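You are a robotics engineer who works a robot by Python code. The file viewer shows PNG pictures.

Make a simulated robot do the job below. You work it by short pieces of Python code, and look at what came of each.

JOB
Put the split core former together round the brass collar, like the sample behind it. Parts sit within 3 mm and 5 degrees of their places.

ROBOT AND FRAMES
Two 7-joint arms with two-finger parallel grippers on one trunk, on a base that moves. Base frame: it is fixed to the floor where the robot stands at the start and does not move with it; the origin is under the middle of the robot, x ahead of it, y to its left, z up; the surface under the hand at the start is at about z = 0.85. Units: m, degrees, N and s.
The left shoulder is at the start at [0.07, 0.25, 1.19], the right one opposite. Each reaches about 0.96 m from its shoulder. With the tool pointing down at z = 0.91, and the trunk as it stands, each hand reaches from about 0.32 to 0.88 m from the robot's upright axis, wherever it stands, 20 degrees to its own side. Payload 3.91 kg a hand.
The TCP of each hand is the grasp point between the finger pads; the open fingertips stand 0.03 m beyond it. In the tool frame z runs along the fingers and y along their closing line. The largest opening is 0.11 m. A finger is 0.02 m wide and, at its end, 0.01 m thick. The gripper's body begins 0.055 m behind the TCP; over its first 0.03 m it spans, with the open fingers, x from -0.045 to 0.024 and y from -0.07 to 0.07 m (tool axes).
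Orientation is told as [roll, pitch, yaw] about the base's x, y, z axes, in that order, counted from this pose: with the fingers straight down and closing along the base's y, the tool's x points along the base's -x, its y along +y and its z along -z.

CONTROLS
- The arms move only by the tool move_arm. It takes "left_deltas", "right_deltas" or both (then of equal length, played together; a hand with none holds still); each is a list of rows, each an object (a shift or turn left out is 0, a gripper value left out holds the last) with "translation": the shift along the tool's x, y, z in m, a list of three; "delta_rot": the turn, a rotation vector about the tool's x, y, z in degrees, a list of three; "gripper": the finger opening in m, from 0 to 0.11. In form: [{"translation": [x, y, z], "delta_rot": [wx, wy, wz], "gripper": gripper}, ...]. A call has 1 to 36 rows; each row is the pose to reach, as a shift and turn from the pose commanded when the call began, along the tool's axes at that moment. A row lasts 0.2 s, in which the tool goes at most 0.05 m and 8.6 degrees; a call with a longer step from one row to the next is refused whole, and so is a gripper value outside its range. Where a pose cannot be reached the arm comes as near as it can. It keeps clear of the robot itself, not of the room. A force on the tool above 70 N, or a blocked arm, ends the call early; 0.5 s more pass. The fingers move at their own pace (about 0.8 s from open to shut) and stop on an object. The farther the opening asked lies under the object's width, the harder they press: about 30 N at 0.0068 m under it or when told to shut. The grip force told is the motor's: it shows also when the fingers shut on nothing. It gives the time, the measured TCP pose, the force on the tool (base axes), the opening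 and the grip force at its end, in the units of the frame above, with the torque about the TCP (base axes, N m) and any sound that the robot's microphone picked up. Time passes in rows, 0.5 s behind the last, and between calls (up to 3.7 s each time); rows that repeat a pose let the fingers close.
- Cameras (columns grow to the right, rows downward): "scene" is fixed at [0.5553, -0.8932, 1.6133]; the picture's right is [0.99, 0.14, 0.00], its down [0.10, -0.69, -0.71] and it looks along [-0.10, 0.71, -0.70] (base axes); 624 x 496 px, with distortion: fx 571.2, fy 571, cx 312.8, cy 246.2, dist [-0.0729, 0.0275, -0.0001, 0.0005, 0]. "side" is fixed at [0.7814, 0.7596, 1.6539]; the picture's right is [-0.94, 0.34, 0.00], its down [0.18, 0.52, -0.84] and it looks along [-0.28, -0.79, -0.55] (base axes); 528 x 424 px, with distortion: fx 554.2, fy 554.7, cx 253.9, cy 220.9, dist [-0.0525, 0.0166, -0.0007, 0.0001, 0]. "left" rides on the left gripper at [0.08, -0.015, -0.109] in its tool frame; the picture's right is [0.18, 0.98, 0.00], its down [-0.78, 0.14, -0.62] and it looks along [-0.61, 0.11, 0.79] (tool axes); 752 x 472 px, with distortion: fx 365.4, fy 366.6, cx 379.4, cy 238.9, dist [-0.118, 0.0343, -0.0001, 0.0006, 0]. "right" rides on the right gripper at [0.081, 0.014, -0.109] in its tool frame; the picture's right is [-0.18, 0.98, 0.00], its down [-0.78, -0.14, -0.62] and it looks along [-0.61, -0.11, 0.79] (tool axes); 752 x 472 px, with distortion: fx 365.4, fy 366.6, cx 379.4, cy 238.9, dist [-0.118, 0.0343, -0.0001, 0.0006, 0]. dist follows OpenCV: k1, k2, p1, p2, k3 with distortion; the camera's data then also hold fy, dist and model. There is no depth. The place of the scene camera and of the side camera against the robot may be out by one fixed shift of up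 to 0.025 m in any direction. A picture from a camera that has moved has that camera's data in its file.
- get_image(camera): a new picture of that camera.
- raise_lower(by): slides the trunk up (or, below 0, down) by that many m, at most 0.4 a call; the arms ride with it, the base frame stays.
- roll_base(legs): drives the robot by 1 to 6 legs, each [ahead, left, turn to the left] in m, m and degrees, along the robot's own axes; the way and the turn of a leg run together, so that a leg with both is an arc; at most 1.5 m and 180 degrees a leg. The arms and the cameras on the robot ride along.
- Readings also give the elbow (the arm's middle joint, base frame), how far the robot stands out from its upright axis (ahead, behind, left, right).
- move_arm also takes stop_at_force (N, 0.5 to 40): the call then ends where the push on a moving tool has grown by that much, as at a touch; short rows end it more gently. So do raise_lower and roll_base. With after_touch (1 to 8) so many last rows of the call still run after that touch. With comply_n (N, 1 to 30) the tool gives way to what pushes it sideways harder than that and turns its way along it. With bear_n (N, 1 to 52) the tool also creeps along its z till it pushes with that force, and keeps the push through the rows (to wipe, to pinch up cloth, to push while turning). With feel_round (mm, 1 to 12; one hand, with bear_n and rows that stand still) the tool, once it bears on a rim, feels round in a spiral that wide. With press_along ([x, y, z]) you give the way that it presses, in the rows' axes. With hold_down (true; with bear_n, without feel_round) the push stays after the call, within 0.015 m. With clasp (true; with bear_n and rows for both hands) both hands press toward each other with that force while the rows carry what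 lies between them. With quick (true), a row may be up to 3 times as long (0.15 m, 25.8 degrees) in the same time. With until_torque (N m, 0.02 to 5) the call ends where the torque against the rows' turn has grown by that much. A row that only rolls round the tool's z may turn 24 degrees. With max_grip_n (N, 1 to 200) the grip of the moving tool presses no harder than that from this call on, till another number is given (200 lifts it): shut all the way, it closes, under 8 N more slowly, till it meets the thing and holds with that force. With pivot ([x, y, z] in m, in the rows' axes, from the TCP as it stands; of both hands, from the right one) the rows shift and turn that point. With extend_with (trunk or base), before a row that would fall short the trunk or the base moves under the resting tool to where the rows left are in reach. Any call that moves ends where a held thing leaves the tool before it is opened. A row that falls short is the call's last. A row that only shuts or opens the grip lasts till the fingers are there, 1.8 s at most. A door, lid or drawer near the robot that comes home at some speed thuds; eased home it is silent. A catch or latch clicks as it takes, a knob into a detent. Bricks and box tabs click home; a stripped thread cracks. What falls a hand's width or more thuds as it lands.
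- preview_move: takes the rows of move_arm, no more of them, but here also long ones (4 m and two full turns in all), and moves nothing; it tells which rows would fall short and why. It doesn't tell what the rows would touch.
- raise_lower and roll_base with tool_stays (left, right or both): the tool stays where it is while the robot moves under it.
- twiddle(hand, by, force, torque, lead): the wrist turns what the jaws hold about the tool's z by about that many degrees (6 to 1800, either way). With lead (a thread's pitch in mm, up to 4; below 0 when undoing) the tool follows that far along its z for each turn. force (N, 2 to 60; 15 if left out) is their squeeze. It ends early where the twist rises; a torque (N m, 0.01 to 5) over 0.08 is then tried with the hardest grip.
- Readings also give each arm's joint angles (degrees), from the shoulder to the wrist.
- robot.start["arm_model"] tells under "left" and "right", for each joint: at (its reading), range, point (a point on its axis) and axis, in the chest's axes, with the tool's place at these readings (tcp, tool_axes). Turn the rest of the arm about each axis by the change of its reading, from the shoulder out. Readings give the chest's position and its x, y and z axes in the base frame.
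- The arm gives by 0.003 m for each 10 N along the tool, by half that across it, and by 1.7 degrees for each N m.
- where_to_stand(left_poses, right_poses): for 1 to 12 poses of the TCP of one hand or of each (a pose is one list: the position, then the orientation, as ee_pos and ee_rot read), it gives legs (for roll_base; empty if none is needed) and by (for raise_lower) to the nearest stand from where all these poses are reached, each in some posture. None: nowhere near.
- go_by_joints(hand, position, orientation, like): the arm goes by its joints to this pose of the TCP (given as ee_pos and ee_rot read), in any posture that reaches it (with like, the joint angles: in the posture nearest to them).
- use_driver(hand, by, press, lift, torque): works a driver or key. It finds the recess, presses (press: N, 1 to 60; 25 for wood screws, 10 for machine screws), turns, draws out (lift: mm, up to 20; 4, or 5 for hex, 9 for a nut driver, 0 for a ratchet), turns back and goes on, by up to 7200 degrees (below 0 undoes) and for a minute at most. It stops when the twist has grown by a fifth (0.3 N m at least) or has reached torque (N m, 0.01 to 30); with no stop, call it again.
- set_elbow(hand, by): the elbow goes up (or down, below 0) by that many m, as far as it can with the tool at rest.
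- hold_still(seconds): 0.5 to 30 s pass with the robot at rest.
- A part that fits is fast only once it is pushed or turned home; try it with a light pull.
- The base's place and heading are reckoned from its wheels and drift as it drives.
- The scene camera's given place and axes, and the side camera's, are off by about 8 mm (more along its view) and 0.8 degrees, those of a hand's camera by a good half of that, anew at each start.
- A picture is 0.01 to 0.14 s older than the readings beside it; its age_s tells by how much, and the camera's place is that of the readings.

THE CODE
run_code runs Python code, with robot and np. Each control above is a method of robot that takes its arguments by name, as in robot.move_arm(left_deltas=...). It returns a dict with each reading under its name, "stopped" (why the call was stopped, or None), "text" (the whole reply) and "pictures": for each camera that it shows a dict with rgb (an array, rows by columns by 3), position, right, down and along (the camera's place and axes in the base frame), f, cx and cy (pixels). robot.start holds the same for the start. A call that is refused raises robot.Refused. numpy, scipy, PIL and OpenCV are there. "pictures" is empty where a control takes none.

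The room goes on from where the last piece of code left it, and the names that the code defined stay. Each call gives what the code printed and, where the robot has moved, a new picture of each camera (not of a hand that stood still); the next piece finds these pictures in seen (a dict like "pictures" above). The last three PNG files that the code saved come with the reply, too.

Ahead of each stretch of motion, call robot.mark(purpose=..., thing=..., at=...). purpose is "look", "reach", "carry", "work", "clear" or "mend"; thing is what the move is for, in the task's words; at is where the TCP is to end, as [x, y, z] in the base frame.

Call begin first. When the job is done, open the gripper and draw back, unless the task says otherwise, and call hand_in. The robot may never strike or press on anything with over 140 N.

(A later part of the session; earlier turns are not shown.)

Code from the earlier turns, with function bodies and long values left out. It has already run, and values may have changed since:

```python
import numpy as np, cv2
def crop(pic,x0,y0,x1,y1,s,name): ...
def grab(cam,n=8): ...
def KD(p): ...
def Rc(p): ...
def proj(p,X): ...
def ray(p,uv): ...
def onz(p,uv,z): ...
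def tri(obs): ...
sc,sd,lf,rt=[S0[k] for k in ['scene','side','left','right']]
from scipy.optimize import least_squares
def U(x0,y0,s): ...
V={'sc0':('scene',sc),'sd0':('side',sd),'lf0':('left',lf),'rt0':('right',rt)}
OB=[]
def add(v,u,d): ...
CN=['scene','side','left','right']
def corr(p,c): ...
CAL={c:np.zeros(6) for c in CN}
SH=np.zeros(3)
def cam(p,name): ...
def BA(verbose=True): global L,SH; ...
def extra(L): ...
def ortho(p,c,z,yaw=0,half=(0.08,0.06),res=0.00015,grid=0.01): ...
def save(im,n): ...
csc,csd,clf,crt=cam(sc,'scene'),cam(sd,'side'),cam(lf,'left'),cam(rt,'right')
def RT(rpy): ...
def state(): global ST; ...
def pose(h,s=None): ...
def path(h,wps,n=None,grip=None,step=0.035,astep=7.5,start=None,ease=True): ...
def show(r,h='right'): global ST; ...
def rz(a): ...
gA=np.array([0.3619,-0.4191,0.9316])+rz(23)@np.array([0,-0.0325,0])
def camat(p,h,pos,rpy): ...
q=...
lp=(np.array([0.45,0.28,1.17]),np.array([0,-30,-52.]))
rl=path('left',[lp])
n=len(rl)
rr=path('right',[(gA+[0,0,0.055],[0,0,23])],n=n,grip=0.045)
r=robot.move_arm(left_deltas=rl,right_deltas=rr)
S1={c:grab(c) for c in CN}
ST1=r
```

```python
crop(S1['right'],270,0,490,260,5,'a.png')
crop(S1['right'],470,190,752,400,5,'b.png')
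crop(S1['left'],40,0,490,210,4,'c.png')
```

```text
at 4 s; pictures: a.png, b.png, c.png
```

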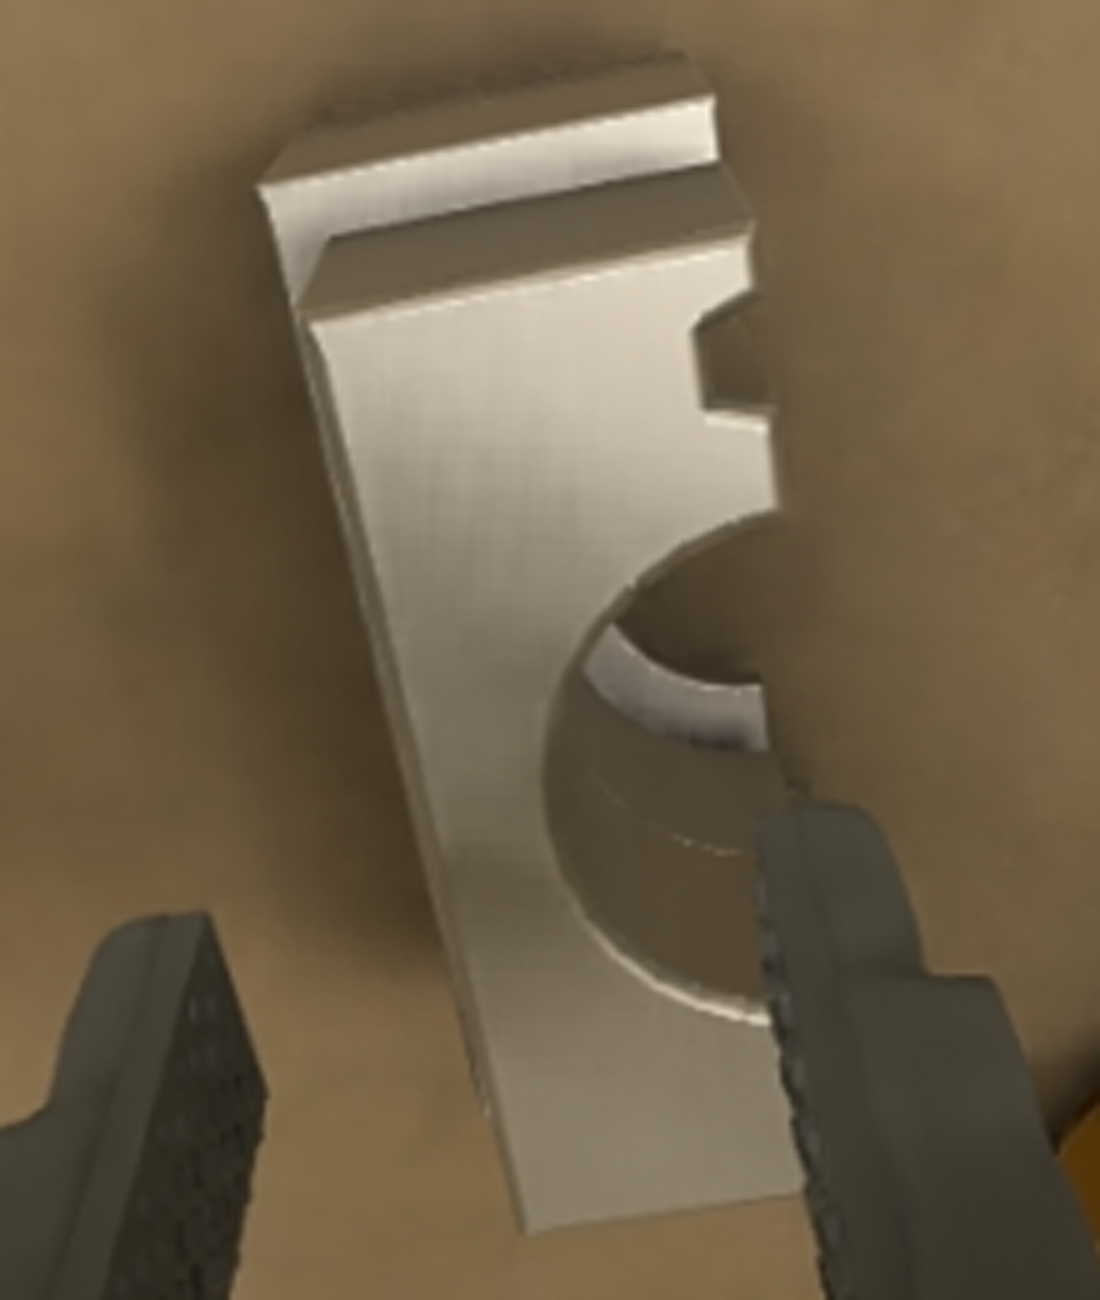

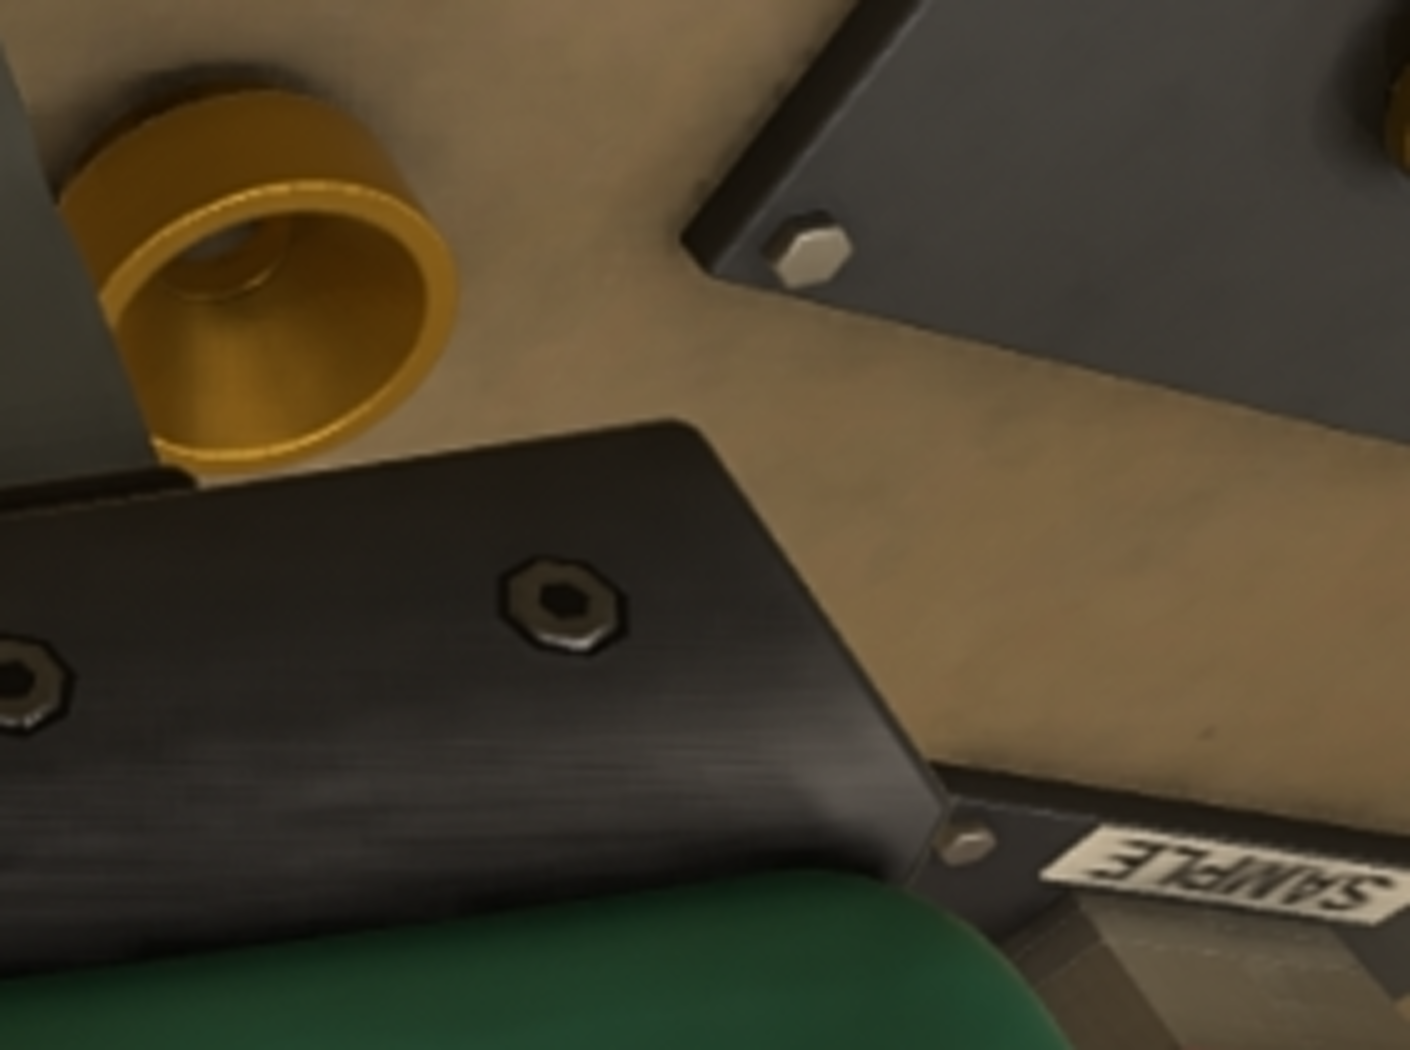

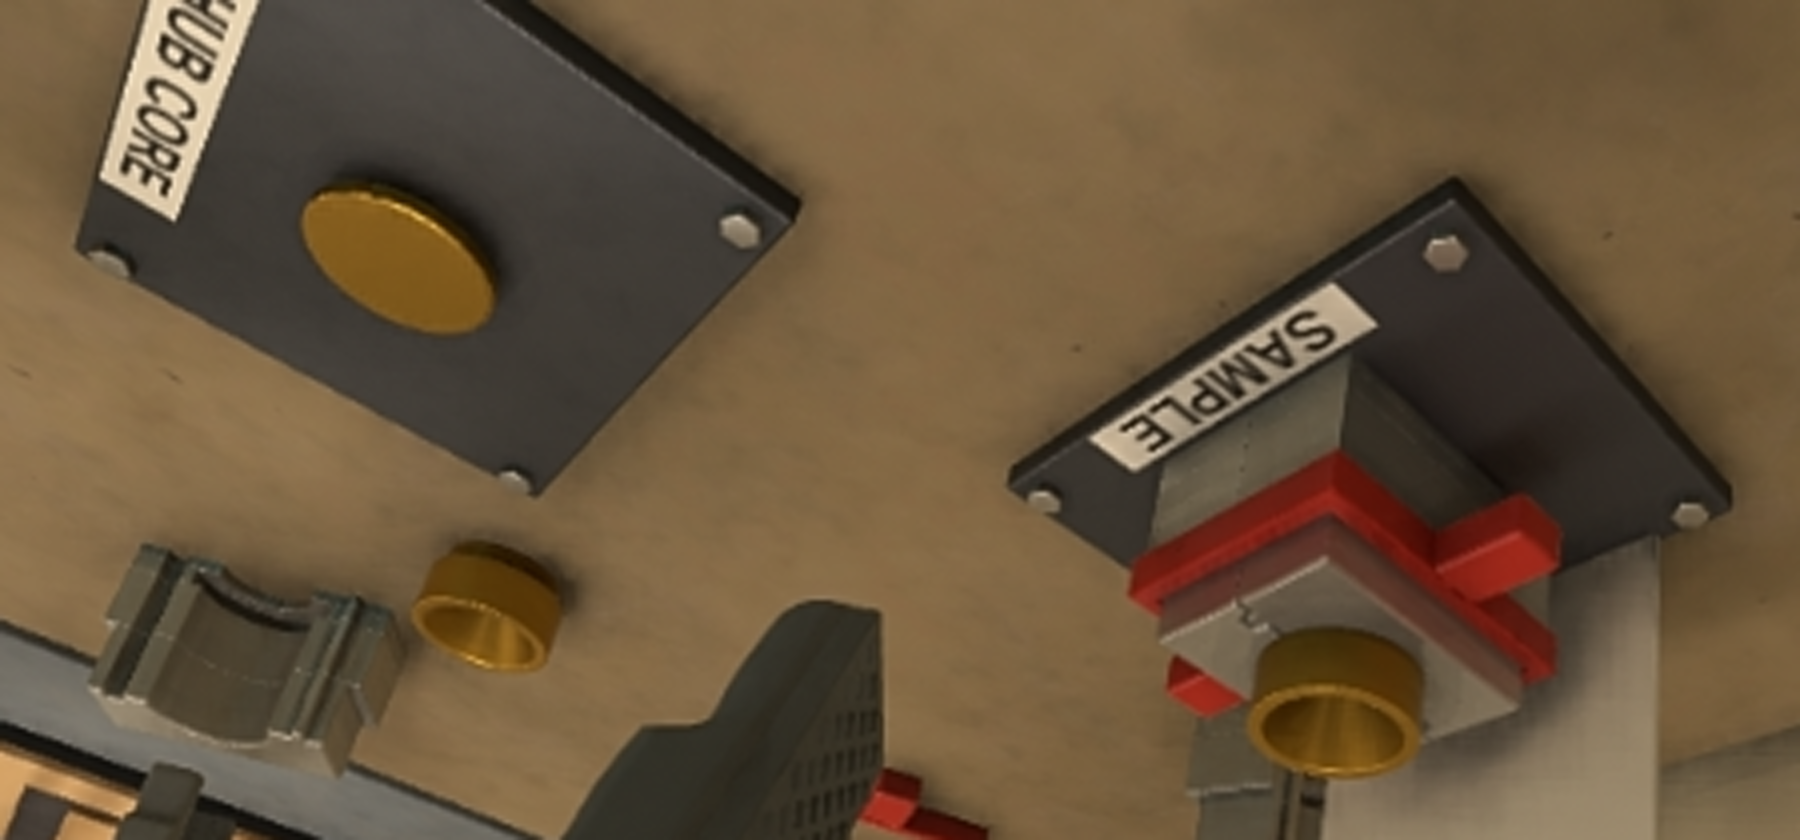

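```python
V['rt1']=('right',S1['right']);V['lf1']=('left',S1['left']);V['sc1']=('scene',S1['scene'])
add('rt1',U(270,0,5),dict(A_bl=(303,320),A_fl=(755,230),A_br=(522,1234),A_sbl=(256,187)))
add('rt1',U(470,190,5),dict(WB3=(813,256),SB2=(967,847)))
add('lf1',U(40,0,4),dict(WB2=(108,264),WB3=(513,483),WB4=(739,231),SB2=(1043,503),SB1=(1445,254),SB4=(1690,516),ST1=(1327,557),ST2=(1160,638),ST4=(1521,707),SCUP=(1335,731),CUP=(480,633),COL=(399,262)))
BA()
for k in ['A_bl','A_br','A_fl','A_fr','WB2','WB3','WB4','COL','CUP']:print(k,L[k])
def T2W(s,h,x):
    p,r=pose(h,s);return p+np.atleast_2d(x)@RT(r).T
c1=cam(S1['right'],'right');w=.0449/2
print(proj(c1,T2W(ST1,'right',[[.01,-w,.03],[-.01,-w,.03],[.01,w,.03]])),[U(270,0,5)(*a) for a in [(207,912),(268,1092),(757,822)]])
c0=cam(rt,'right');w=.055
print(proj(c0,T2W(robot.start,'right',[[.01,-w,.03],[-.01,-w,.03],[.01,w,.03],[-.01,w,.03]])),[U(250,0,5)(*a) for a in [(1246,757),(1245,965)]])
save(ortho(c1,(0.3619,-0.4191),L['A_bl'][2],23,res=0.00012),'a.png')
crop(rt,200,170,290,250,10,'b.png')
crop(S1['scene'],205,185,325,295,9,'c.png')
```

```text
scene [-0.8  1.4 -6.3] [-0.18 -0.54  0.68]
side [-1.  -1.  -7.2] [0.48 0.04 0.  ]
left [-2.5  1.1 -3.3] [-0.15  0.13  0.02]
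right [ 2.5 -2.9  1.8] [ 0.29 -0.34 -0.38]
SH [ 6.2 -9.2 23.3]
sc0 rms 0.19 []
sd0 rms 0.22 []
lf0 rms 0.18 []
rt0 rms 0.14 []
rt1 rms 0.15 []
lf1 rms 0.16 []
A_bl [ 0.3298 -0.475   0.9279]
A_br [ 0.4236 -0.4357  0.9281]
A_fl [ 0.3147 -0.4392  0.9269]
A_fr [ 0.4086 -0.401   0.9279]
WB2 [ 0.2769 -0.2067  0.8645]
WB3 [ 0.4229 -0.2122  0.8646]
WB4 [ 0.4304 -0.0167  0.8644]
COL [ 0.3534 -0.1106  0.8723]
CUP [ 0.4452 -0.3132  0.8822]
[[315.6905 185.0739]
 [327.9913 222.5468]
 [420.3486 167.3453]] [(311.0, 182.0), (323.2, 218.0), (421.0, 164.0)]
[[246.1874 197.6351]
 [262.7067 233.2378]
 [500.8079 154.6837]
 [500.1018 195.8848]] [(498.8, 151.0), (498.6, 192.6)]
at 4 s; pictures: a.png, b.png, c.png
```

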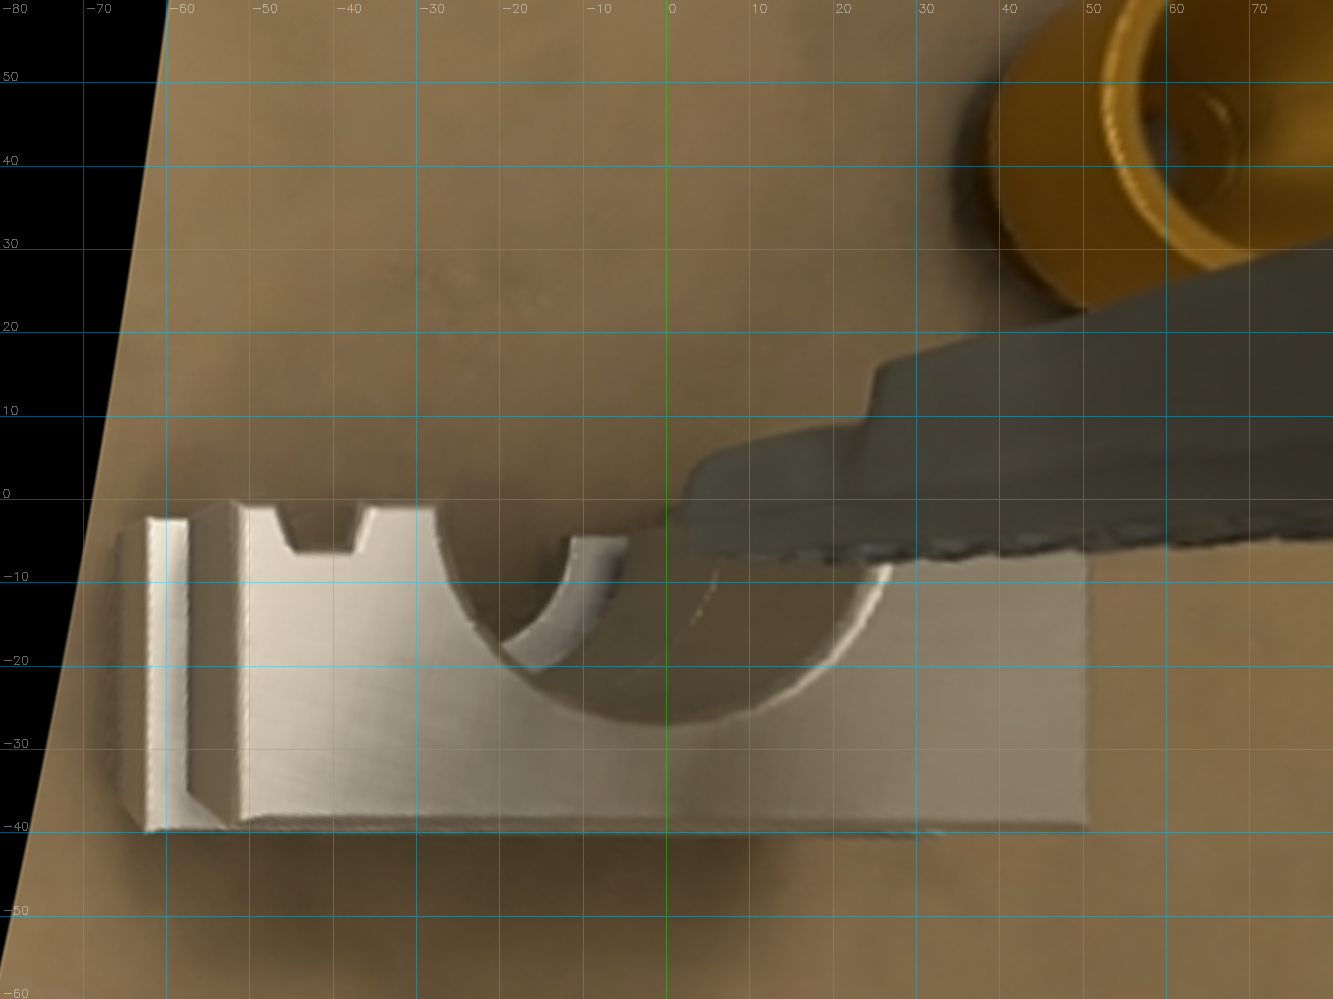

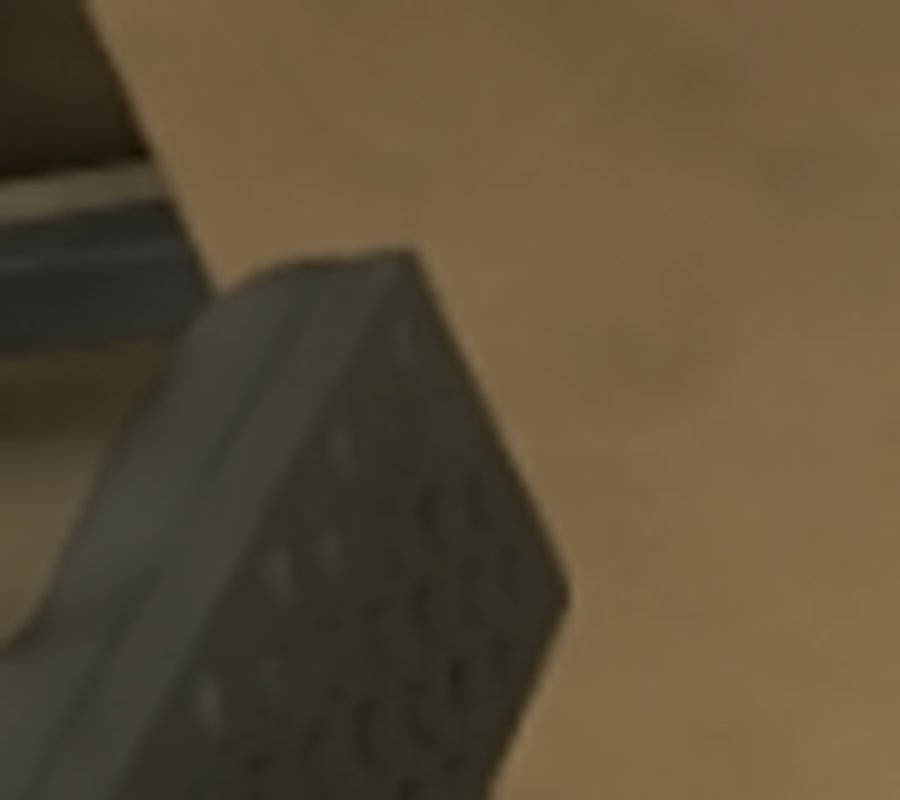

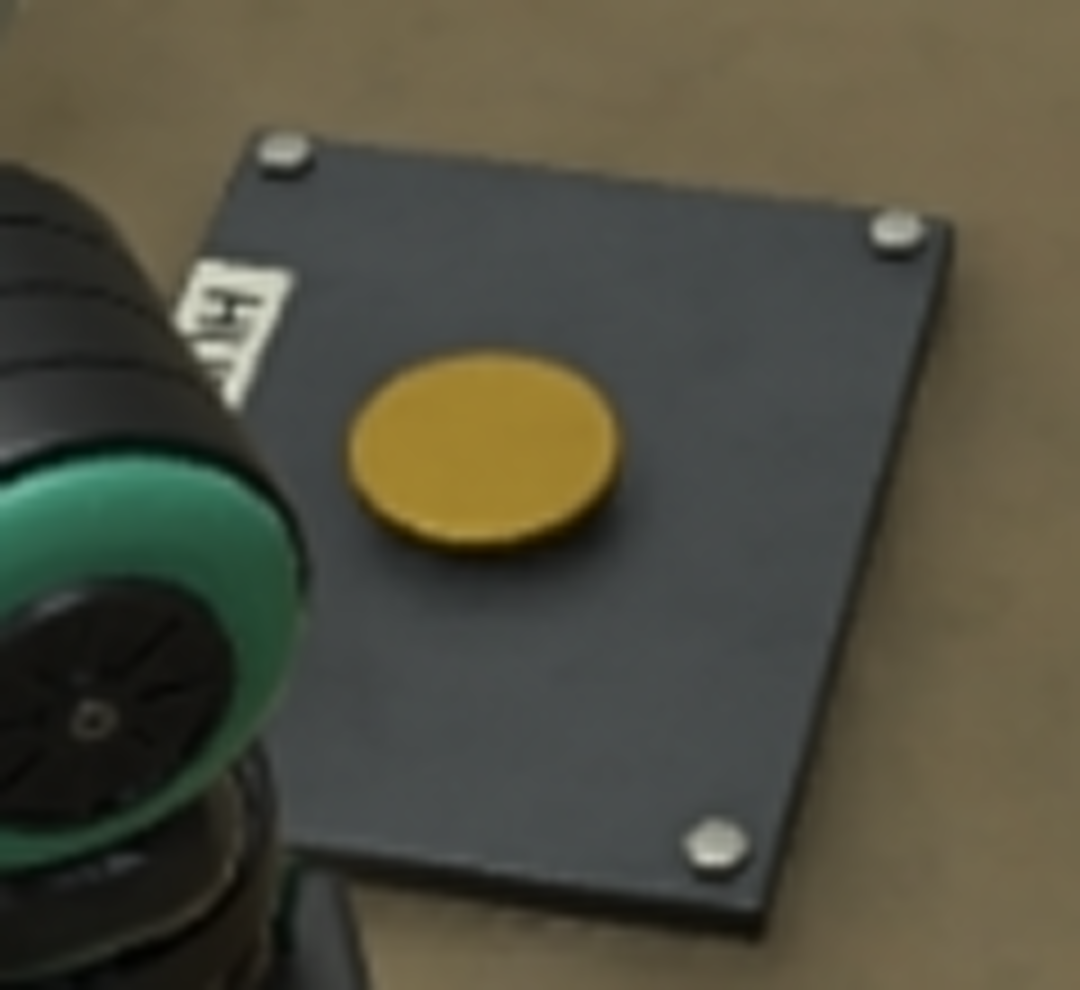

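```python
add('sc1',U(205,185,9),dict(WB4=(897,229),WB3=(716,843),COL=(484,447)))
FO=[('rt0',T2W(robot.start,'right',[[.01,-.055,.03],[-.01,-.055,.03],[.01,.055,.03],[-.01,.055,.03]]),np.array([U(200,170,10)(412,250),U(200,170,10)(571,597),U(250,0,5)(1246,757),U(250,0,5)(1245,965)])),
    ('rt1',T2W(ST1,'right',[[.01,-.02245,.03],[-.01,-.02245,.03],[.01,.02245,.03]]),np.array([U(270,0,5)(*a) for a in [(207,912),(268,1092),(757,822)]]))]
def BA(verbose=True):
    global SH,L
    cnt={}
    for v,k,uv in OB: cnt.setdefault(k,[]).append((v,uv))
    names=[k for k in cnt if len(cnt[k])>=2]
    X0=[tri([(cam(V[v][1],V[v][0]),uv) for v,uv in cnt[k]])[0] for k in names]
    HV=[v for v in V if V[v][0] in('left','right')]
    x0=np.r_[np.concatenate([CAL[c] for c in CN]),SH,np.zeros(6*len(HV)),np.ravel(X0)];o0=27+6*len(HV)
    byv={v:[(names.index(k),uv) for vv,k,uv in OB if vv==v and k in names] for v in V}
    byv={v:(np.array([a for a,b in o]),np.array([b for a,b in o])) for v,o in byv.items() if o}
    def f(x,out=False):
        X=x[o0:].reshape(-1,3);r=[];o={}
        for v,(ii,uv) in byv.items():
            n,p=V[v];i=CN.index(n);c=x[6*i:6*i+6]
            if i>=2: j=27+6*HV.index(v);c=c+x[j:j+6]
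            q=corr(p,c)
            if i<2:q['position']=q['position']+x[24:27]
            e=proj(q,X[ii])-uv;o[v]=e;r.append(e.ravel()/0.35)
        fe=[proj(corr(V[v][1],x[18:24]),Xw)-uv for v,Xw,uv in FO]
        if out:return o,fe
        r+=[e.ravel()/2.0 for e in fe]
        for i in range(4):
            s=1 if i<2 else .55
            r.append(x[6*i:6*i+3]/(np.array([.005,.005,.008])*s));r.append(x[6*i+3:6*i+6]/(np.radians(.5)*s))
        r.append((x[27:o0].reshape(-1,6)/np.r_[[.0004]*3,[np.radians(.07)]*3]).ravel())
        r.append(x[24:27]/0.012)
        r.append(np.array(extra(dict(zip(names,X)))))
        return np.concatenate(r)
    s=least_squares(f,x0,loss='soft_l1',f_scale=2,x_scale=0.001)
    x=s.x
    for i,c in enumerate(CN):CAL[c]=x[6*i:6*i+6]
    SH=x[24:27];L=dict(zip(names,x[o0:].reshape(-1,3)))
    if verbose:
        for c in CN:print(c,np.round(CAL[c][:3]*1e3,1),np.round(np.degrees(CAL[c][3:]),2))
        print('SH',np.round(SH*1e3,1))
        o,fe=f(x,True)
        for v,e in o.items():
            print(v,'rms',np.round(np.sqrt((e**2).mean()),2),[(names[i],np.round(a,1)) for i,a in zip(byv[v][0],e) if np.abs(a).max()>1])
        print(np.vstack(fe).round(1).tolist())
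    return L
BA()
for k in ['A_bl','A_br','A_fl','A_fr','WB2','WB3','WB4','COL','CUP']:print(k,L[k])
d=L['A_br']-L['A_bl'];yA=np.degrees(np.arctan2(d[1],d[0]));print(yA)
gA=(L['A_br']+L['A_bl'])/2+rz(yA)@[0,0.0068,0.003];print(gA)
print((L['WB2']+L['WB4'])/2,np.degrees(np.arctan2(*(L['WB3']-L['WB2'])[1::-1])),np.degrees(np.arctan2(*(L['WB4']-L['WB3'])[1::-1]))-90)
```

```text
scene [-0.1  0.6 -3.4] [-0.2  -0.54  0.71]
side [-1.1 -1.8 -4.2] [0.5  0.06 0.01]
left [-2.4  1.3 -1.5] [-0.14  0.1   0.01]
right [ 3.6 -1.5  4. ] [ 0.2  -0.45 -0.4 ]
SH [ 6.9 -8.6 22.1]
sc0 rms 0.18 []
sd0 rms 0.22 []
lf0 rms 0.18 []
rt0 rms 0.11 []
rt1 rms 0.1 []
lf1 rms 0.15 []
sc1 rms 0.08 []
[[0.5, -0.2], [1.6, 1.4], [0.4, -0.6], [0.0, -0.1], [0.6, -0.5], [1.1, 1.7], [-3.4, -0.7]]
A_bl [ 0.3317 -0.4732  0.9279]
A_br [ 0.425  -0.434   0.9282]
A_fl [ 0.3167 -0.4376  0.927 ]
A_fr [ 0.4102 -0.3995  0.928 ]
WB2 [ 0.2788 -0.2058  0.8647]
WB3 [ 0.4242 -0.2111  0.865 ]
WB4 [ 0.4317 -0.0163  0.8648]
COL [ 0.355  -0.1103  0.8723]
CUP [ 0.4466 -0.3119  0.8824]
22.80508333724818
[ 0.3757 -0.4473  0.931 ]
[ 0.3552 -0.111   0.8648] -2.105368324014204 -2.1865337839355448
at 4 s; pictures: none, as the robot has not moved
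```

```python
ST=ST1
rr=path('right',[(gA,[0,0,yA])],step=0.022,grip=0.045)
rr.append(dict(rr[-1],gripper=0.0))
print(len(rr),robot.preview_move(right_deltas=rr)['text'])
robot.mark(purpose='reach',thing='first half of the core former',at=gA.tolist())
r=robot.move_arm(right_deltas=rr);show(r)
ST2=r;S2={c:grab(c,5) for c in CN}
c2=cam(S2['right'],'right')
p,e=pose('right')
save(ortho(c2,p+rz(e[2])@[0,0.032,0],0.928,e[2],res=0.00012),'a.png')
```

```text
6 every row is in reach
stopped: None t 5.5
  ee_pos [0.376, -0.4474, 0.9319];  ee_rot [0.0, 0.1, 22.8];  ft_force [0.6, -0.3, 0.2];  wrist_torque [-0.03, -0.03, -0.12];  gripper_width 0.0159;  grasp_force 30.1;  joint angles [24.7, 94.4, -39.4, 129.1, -96.3, 76.2, -165.3];
  | right joints allow a turn about the tool's z of: [330.0, 0.0]
at 6 s; pictures: scene, right, side, a.png
```

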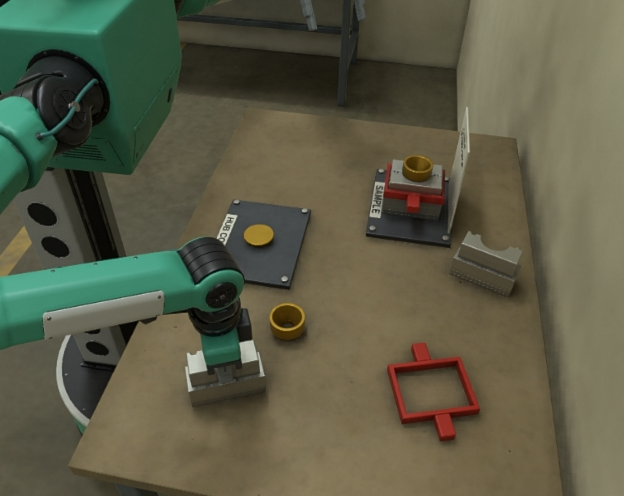

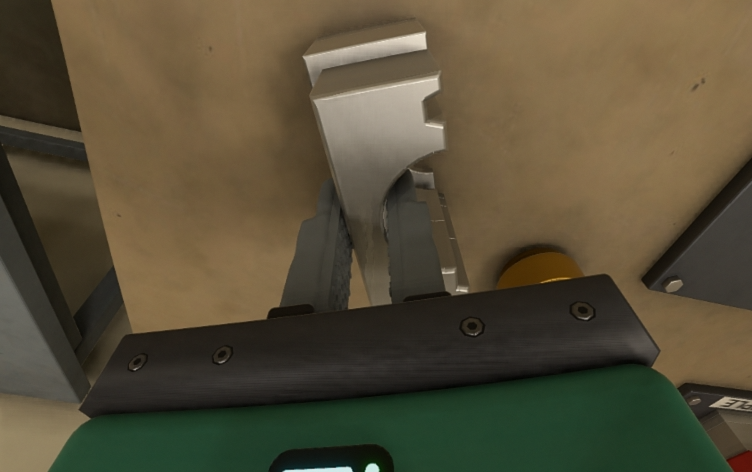

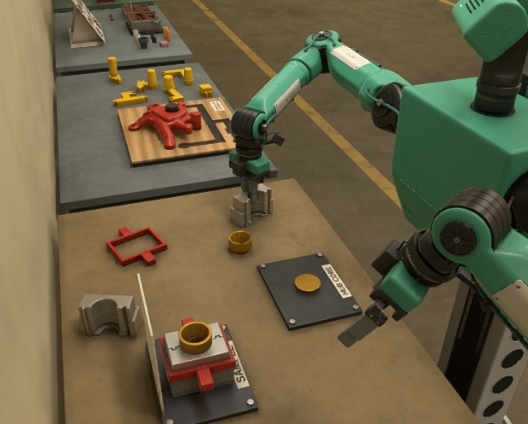

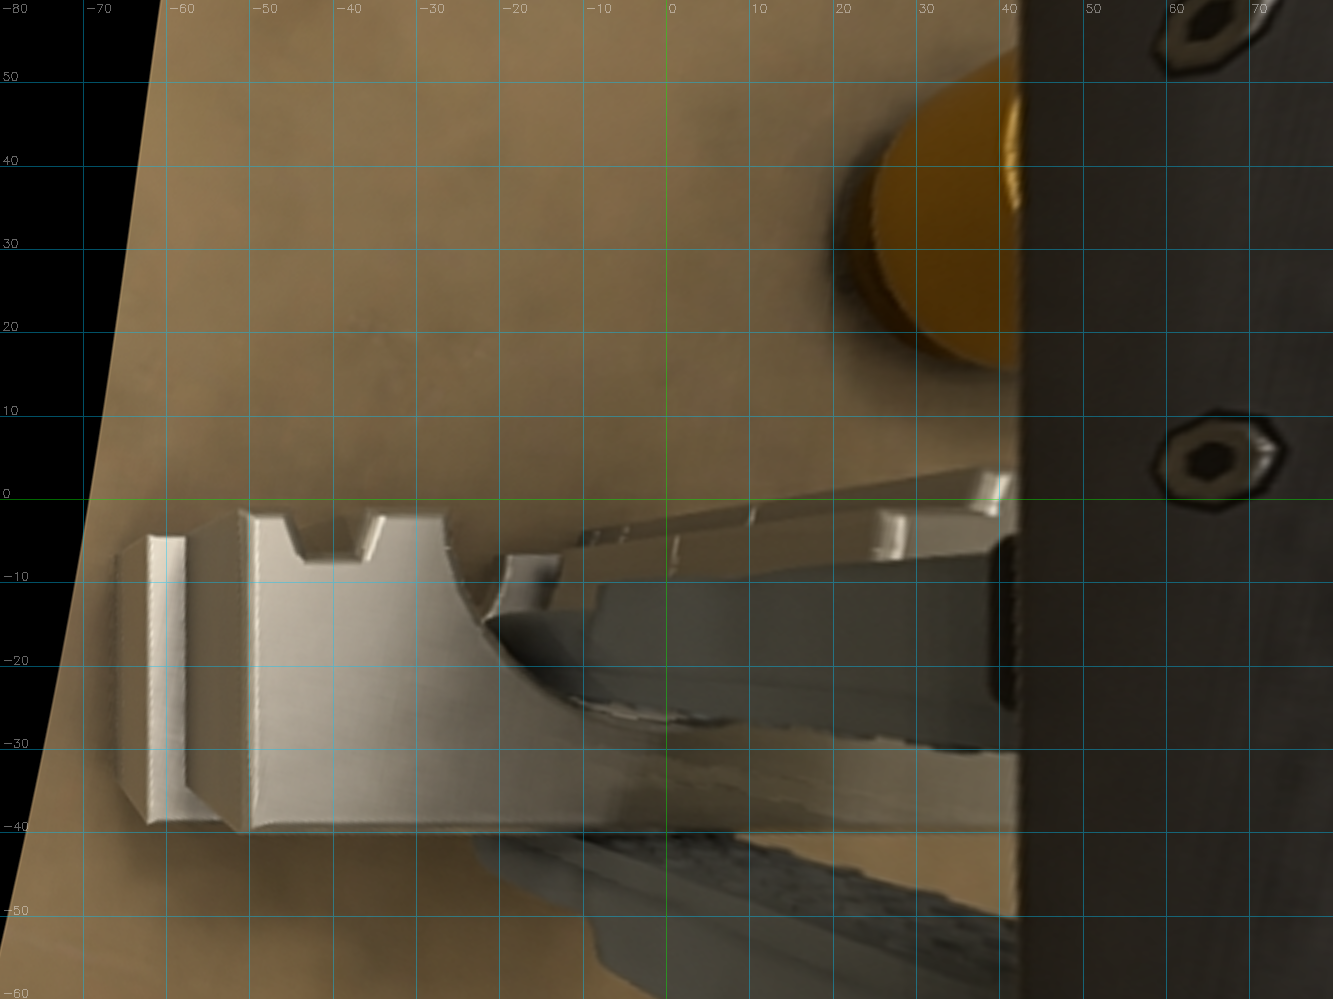

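```python
C=np.array([0.3551,-0.1108,0.]);yP=-2.15
def onplate(dy,z,dx=0): return C+rz(yP)@[dx,dy,0]+[0,0,z]
p,e=pose('right')
tgt=onplate(-0.031-0.030,0.950)
wps=[(p+[-0.001,0.003,0.03],[0,0,22]),(np.array([0.366,-0.385,0.988]),[0,0,16]),(np.array([0.355,-0.23,0.985]),[0,0,0]),(tgt+[0,-0.003,0.015],[0,0,yP]),(tgt,[0,0,yP])]
rr=path('right',wps,step=0.03)
print(len(rr),robot.preview_move(right_deltas=rr)['text'])
robot.mark(purpose='carry',thing='first half of the core former',at=tgt.tolist())
r=robot.move_arm(right_deltas=rr);show(r)
ST3=r;S3={c:grab(c,5) for c in CN}
c3=cam(S3['right'],'right')
p,e=pose('right')
save(ortho(c3,p+rz(e[2])@[0,0.032,0],p[2]-0.0039,e[2],res=0.00012),'a.png')
save(ortho(c3,C,0.8723,yP,res=0.00012),'b.png')
crop(S3['left'],40,0,260,180,6,'c.png')
```

```text
13 every row is in reach
stopped: None t 8.6
  ee_pos [0.3525, -0.1713, 0.9515];  ee_rot [0.2, -0.4, -2.1];  ft_force [0.2, 0.1, -8.2];  wrist_torque [-0.07, 0.04, 0.02];  gripper_width 0.0159;  grasp_force 30.2;  joint angles [63.7, 48.2, -72.5, 141.7, -103.4, 101.5, -88.6];
  | right joints allow a turn about the tool's z of: [260.0, -80.0]
at 9 s; pictures: scene, right, side, a.png, b.png, c.png
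```

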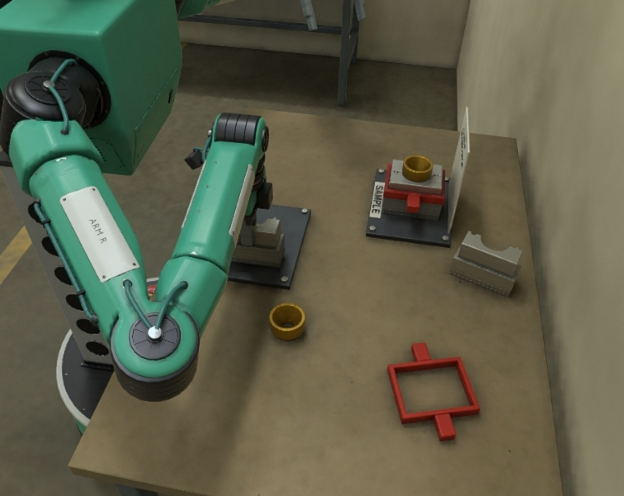

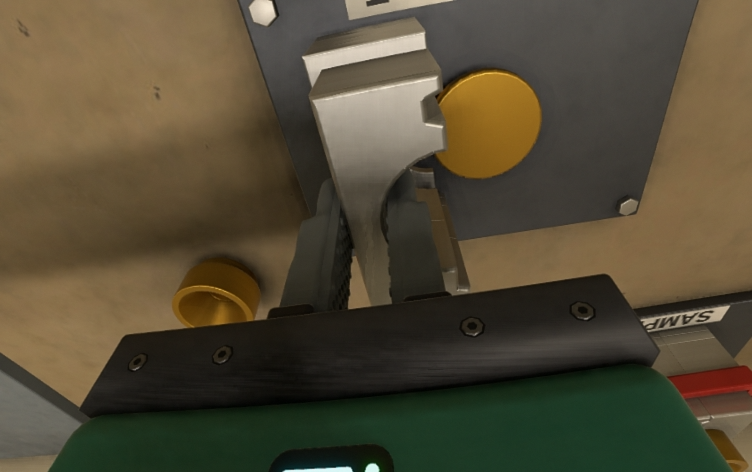

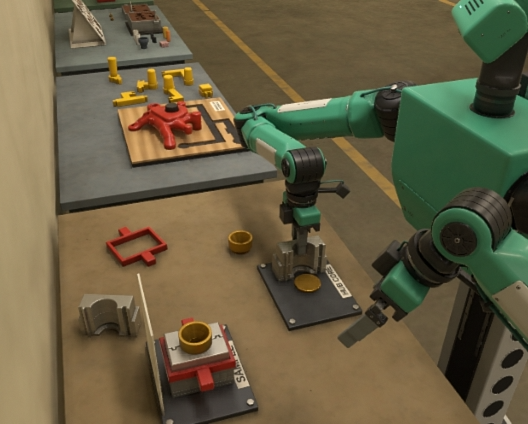

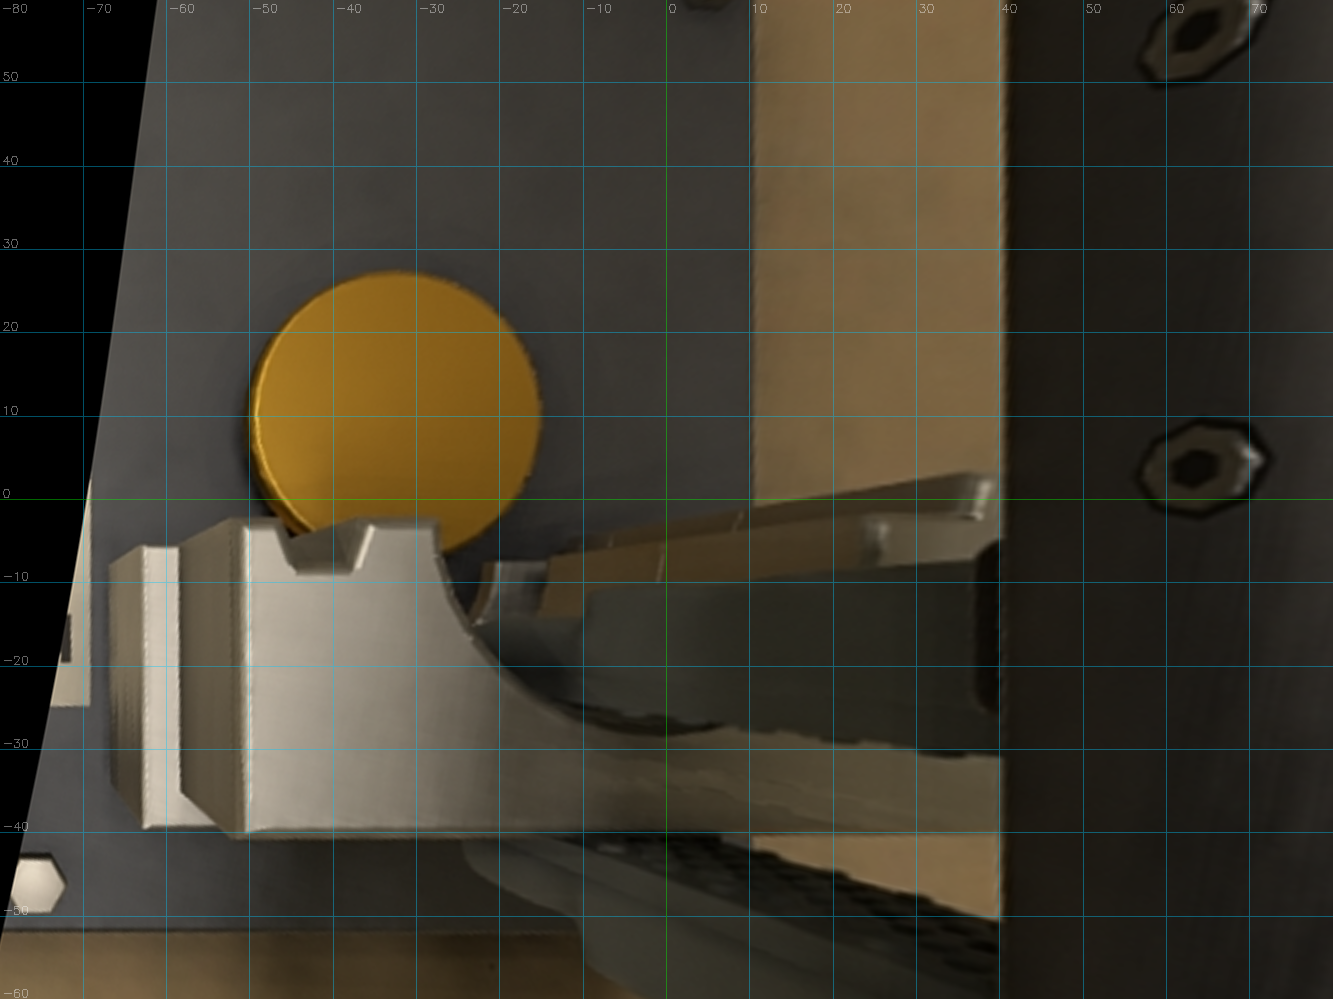

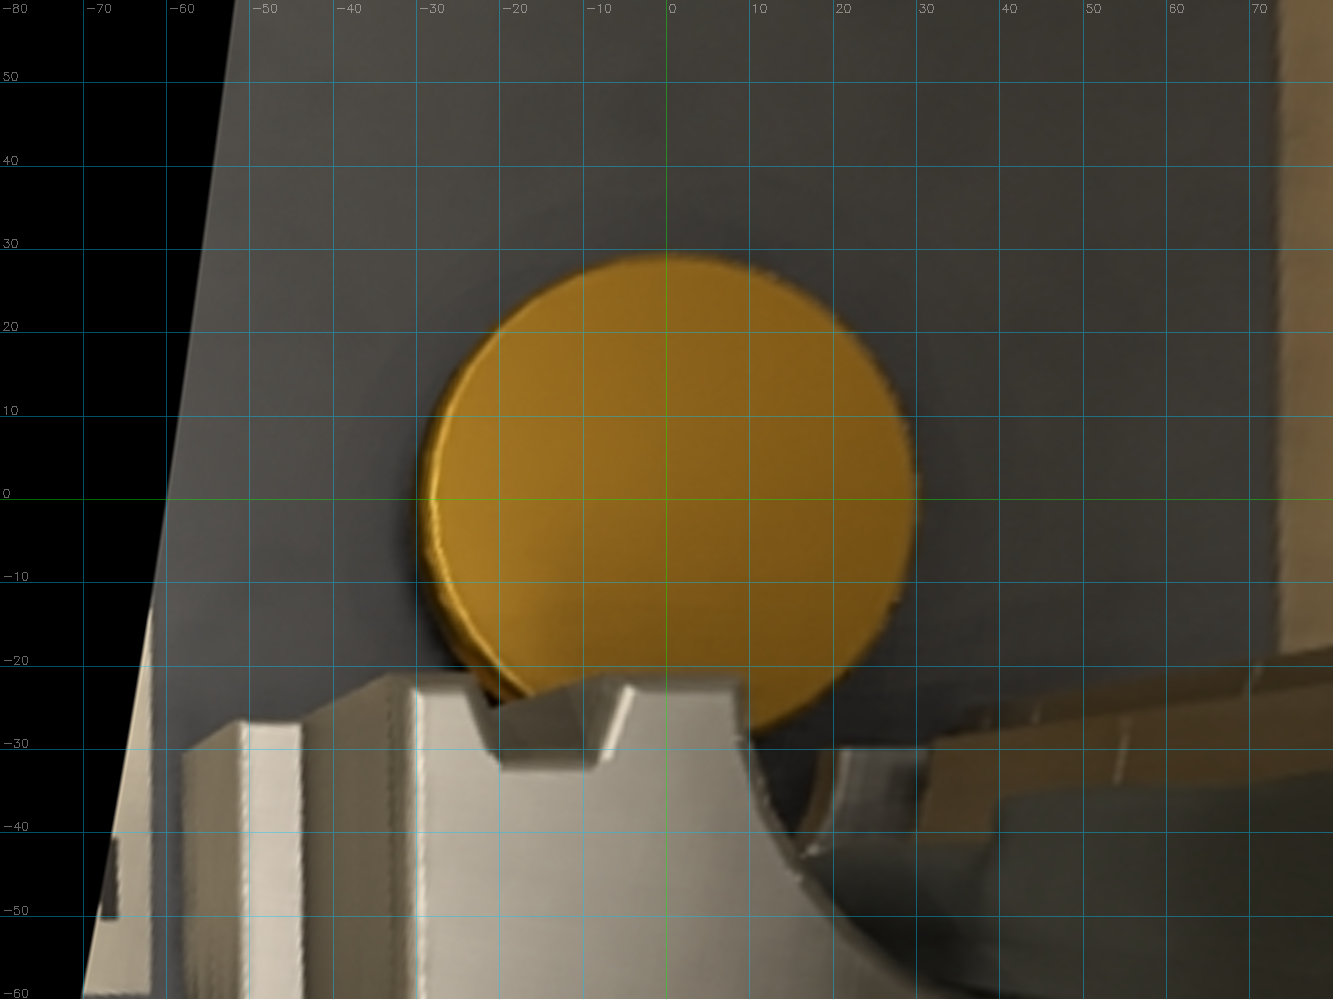

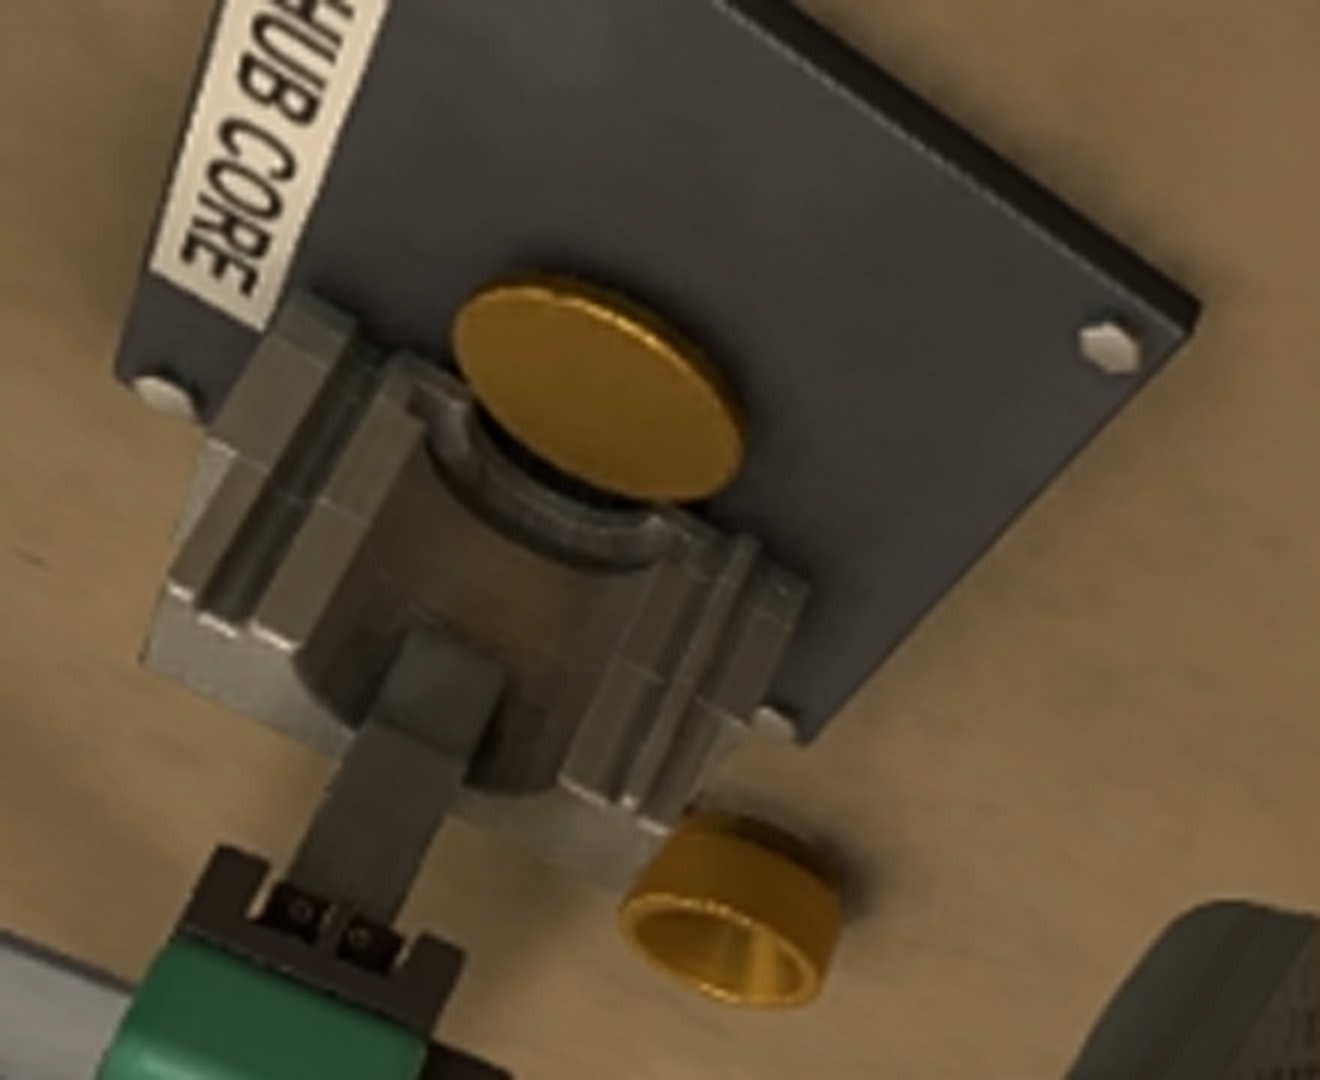

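```python
C=np.array([0.3555,-0.1107,0.])
tgt=onplate(-0.031-0.028,0.9385)
rr=path('right',[(tgt,[0,0,yP])],n=5,ease=False)
robot.mark(purpose='carry',thing='first half of the core former',at=tgt.tolist())
r=robot.move_arm(right_deltas=rr,stop_at_force=4);show(r)
ST4=r;S4={c:grab(c,5) for c in CN}
crop(S4['left'],40,0,260,180,6,'c.png')
crop(S4['side'],250,220,370,340,8,'b.png')
```

```text
stopped: stopped in row 4 (right hand): the force on the tool changed by as much as was asked; the commanded pose now lies on the row's line, as far along as the tool got t 9.9
  ee_pos [0.3521, -0.1712, 0.9438];  ee_rot [-0.1, 0.1, -2.2];  ft_force [0.5, -0.7, -8.8];  wrist_torque [-0.02, -0.07, 0.0];  gripper_width 0.0159;  grasp_force 30.4;  joint angles [63.1, 47.9, -73.1, 141.1, -104.2, 101.4, -88.9];
  | right joints allow a turn about the tool's z of: [260.0, -80.0]
  | stopped in row 4 (right hand): the force on the tool changed by as much as was asked; the commanded pose now lies on the row's line, as far along as the tool got
at 10 s; pictures: scene, right, side, c.png, b.png
```

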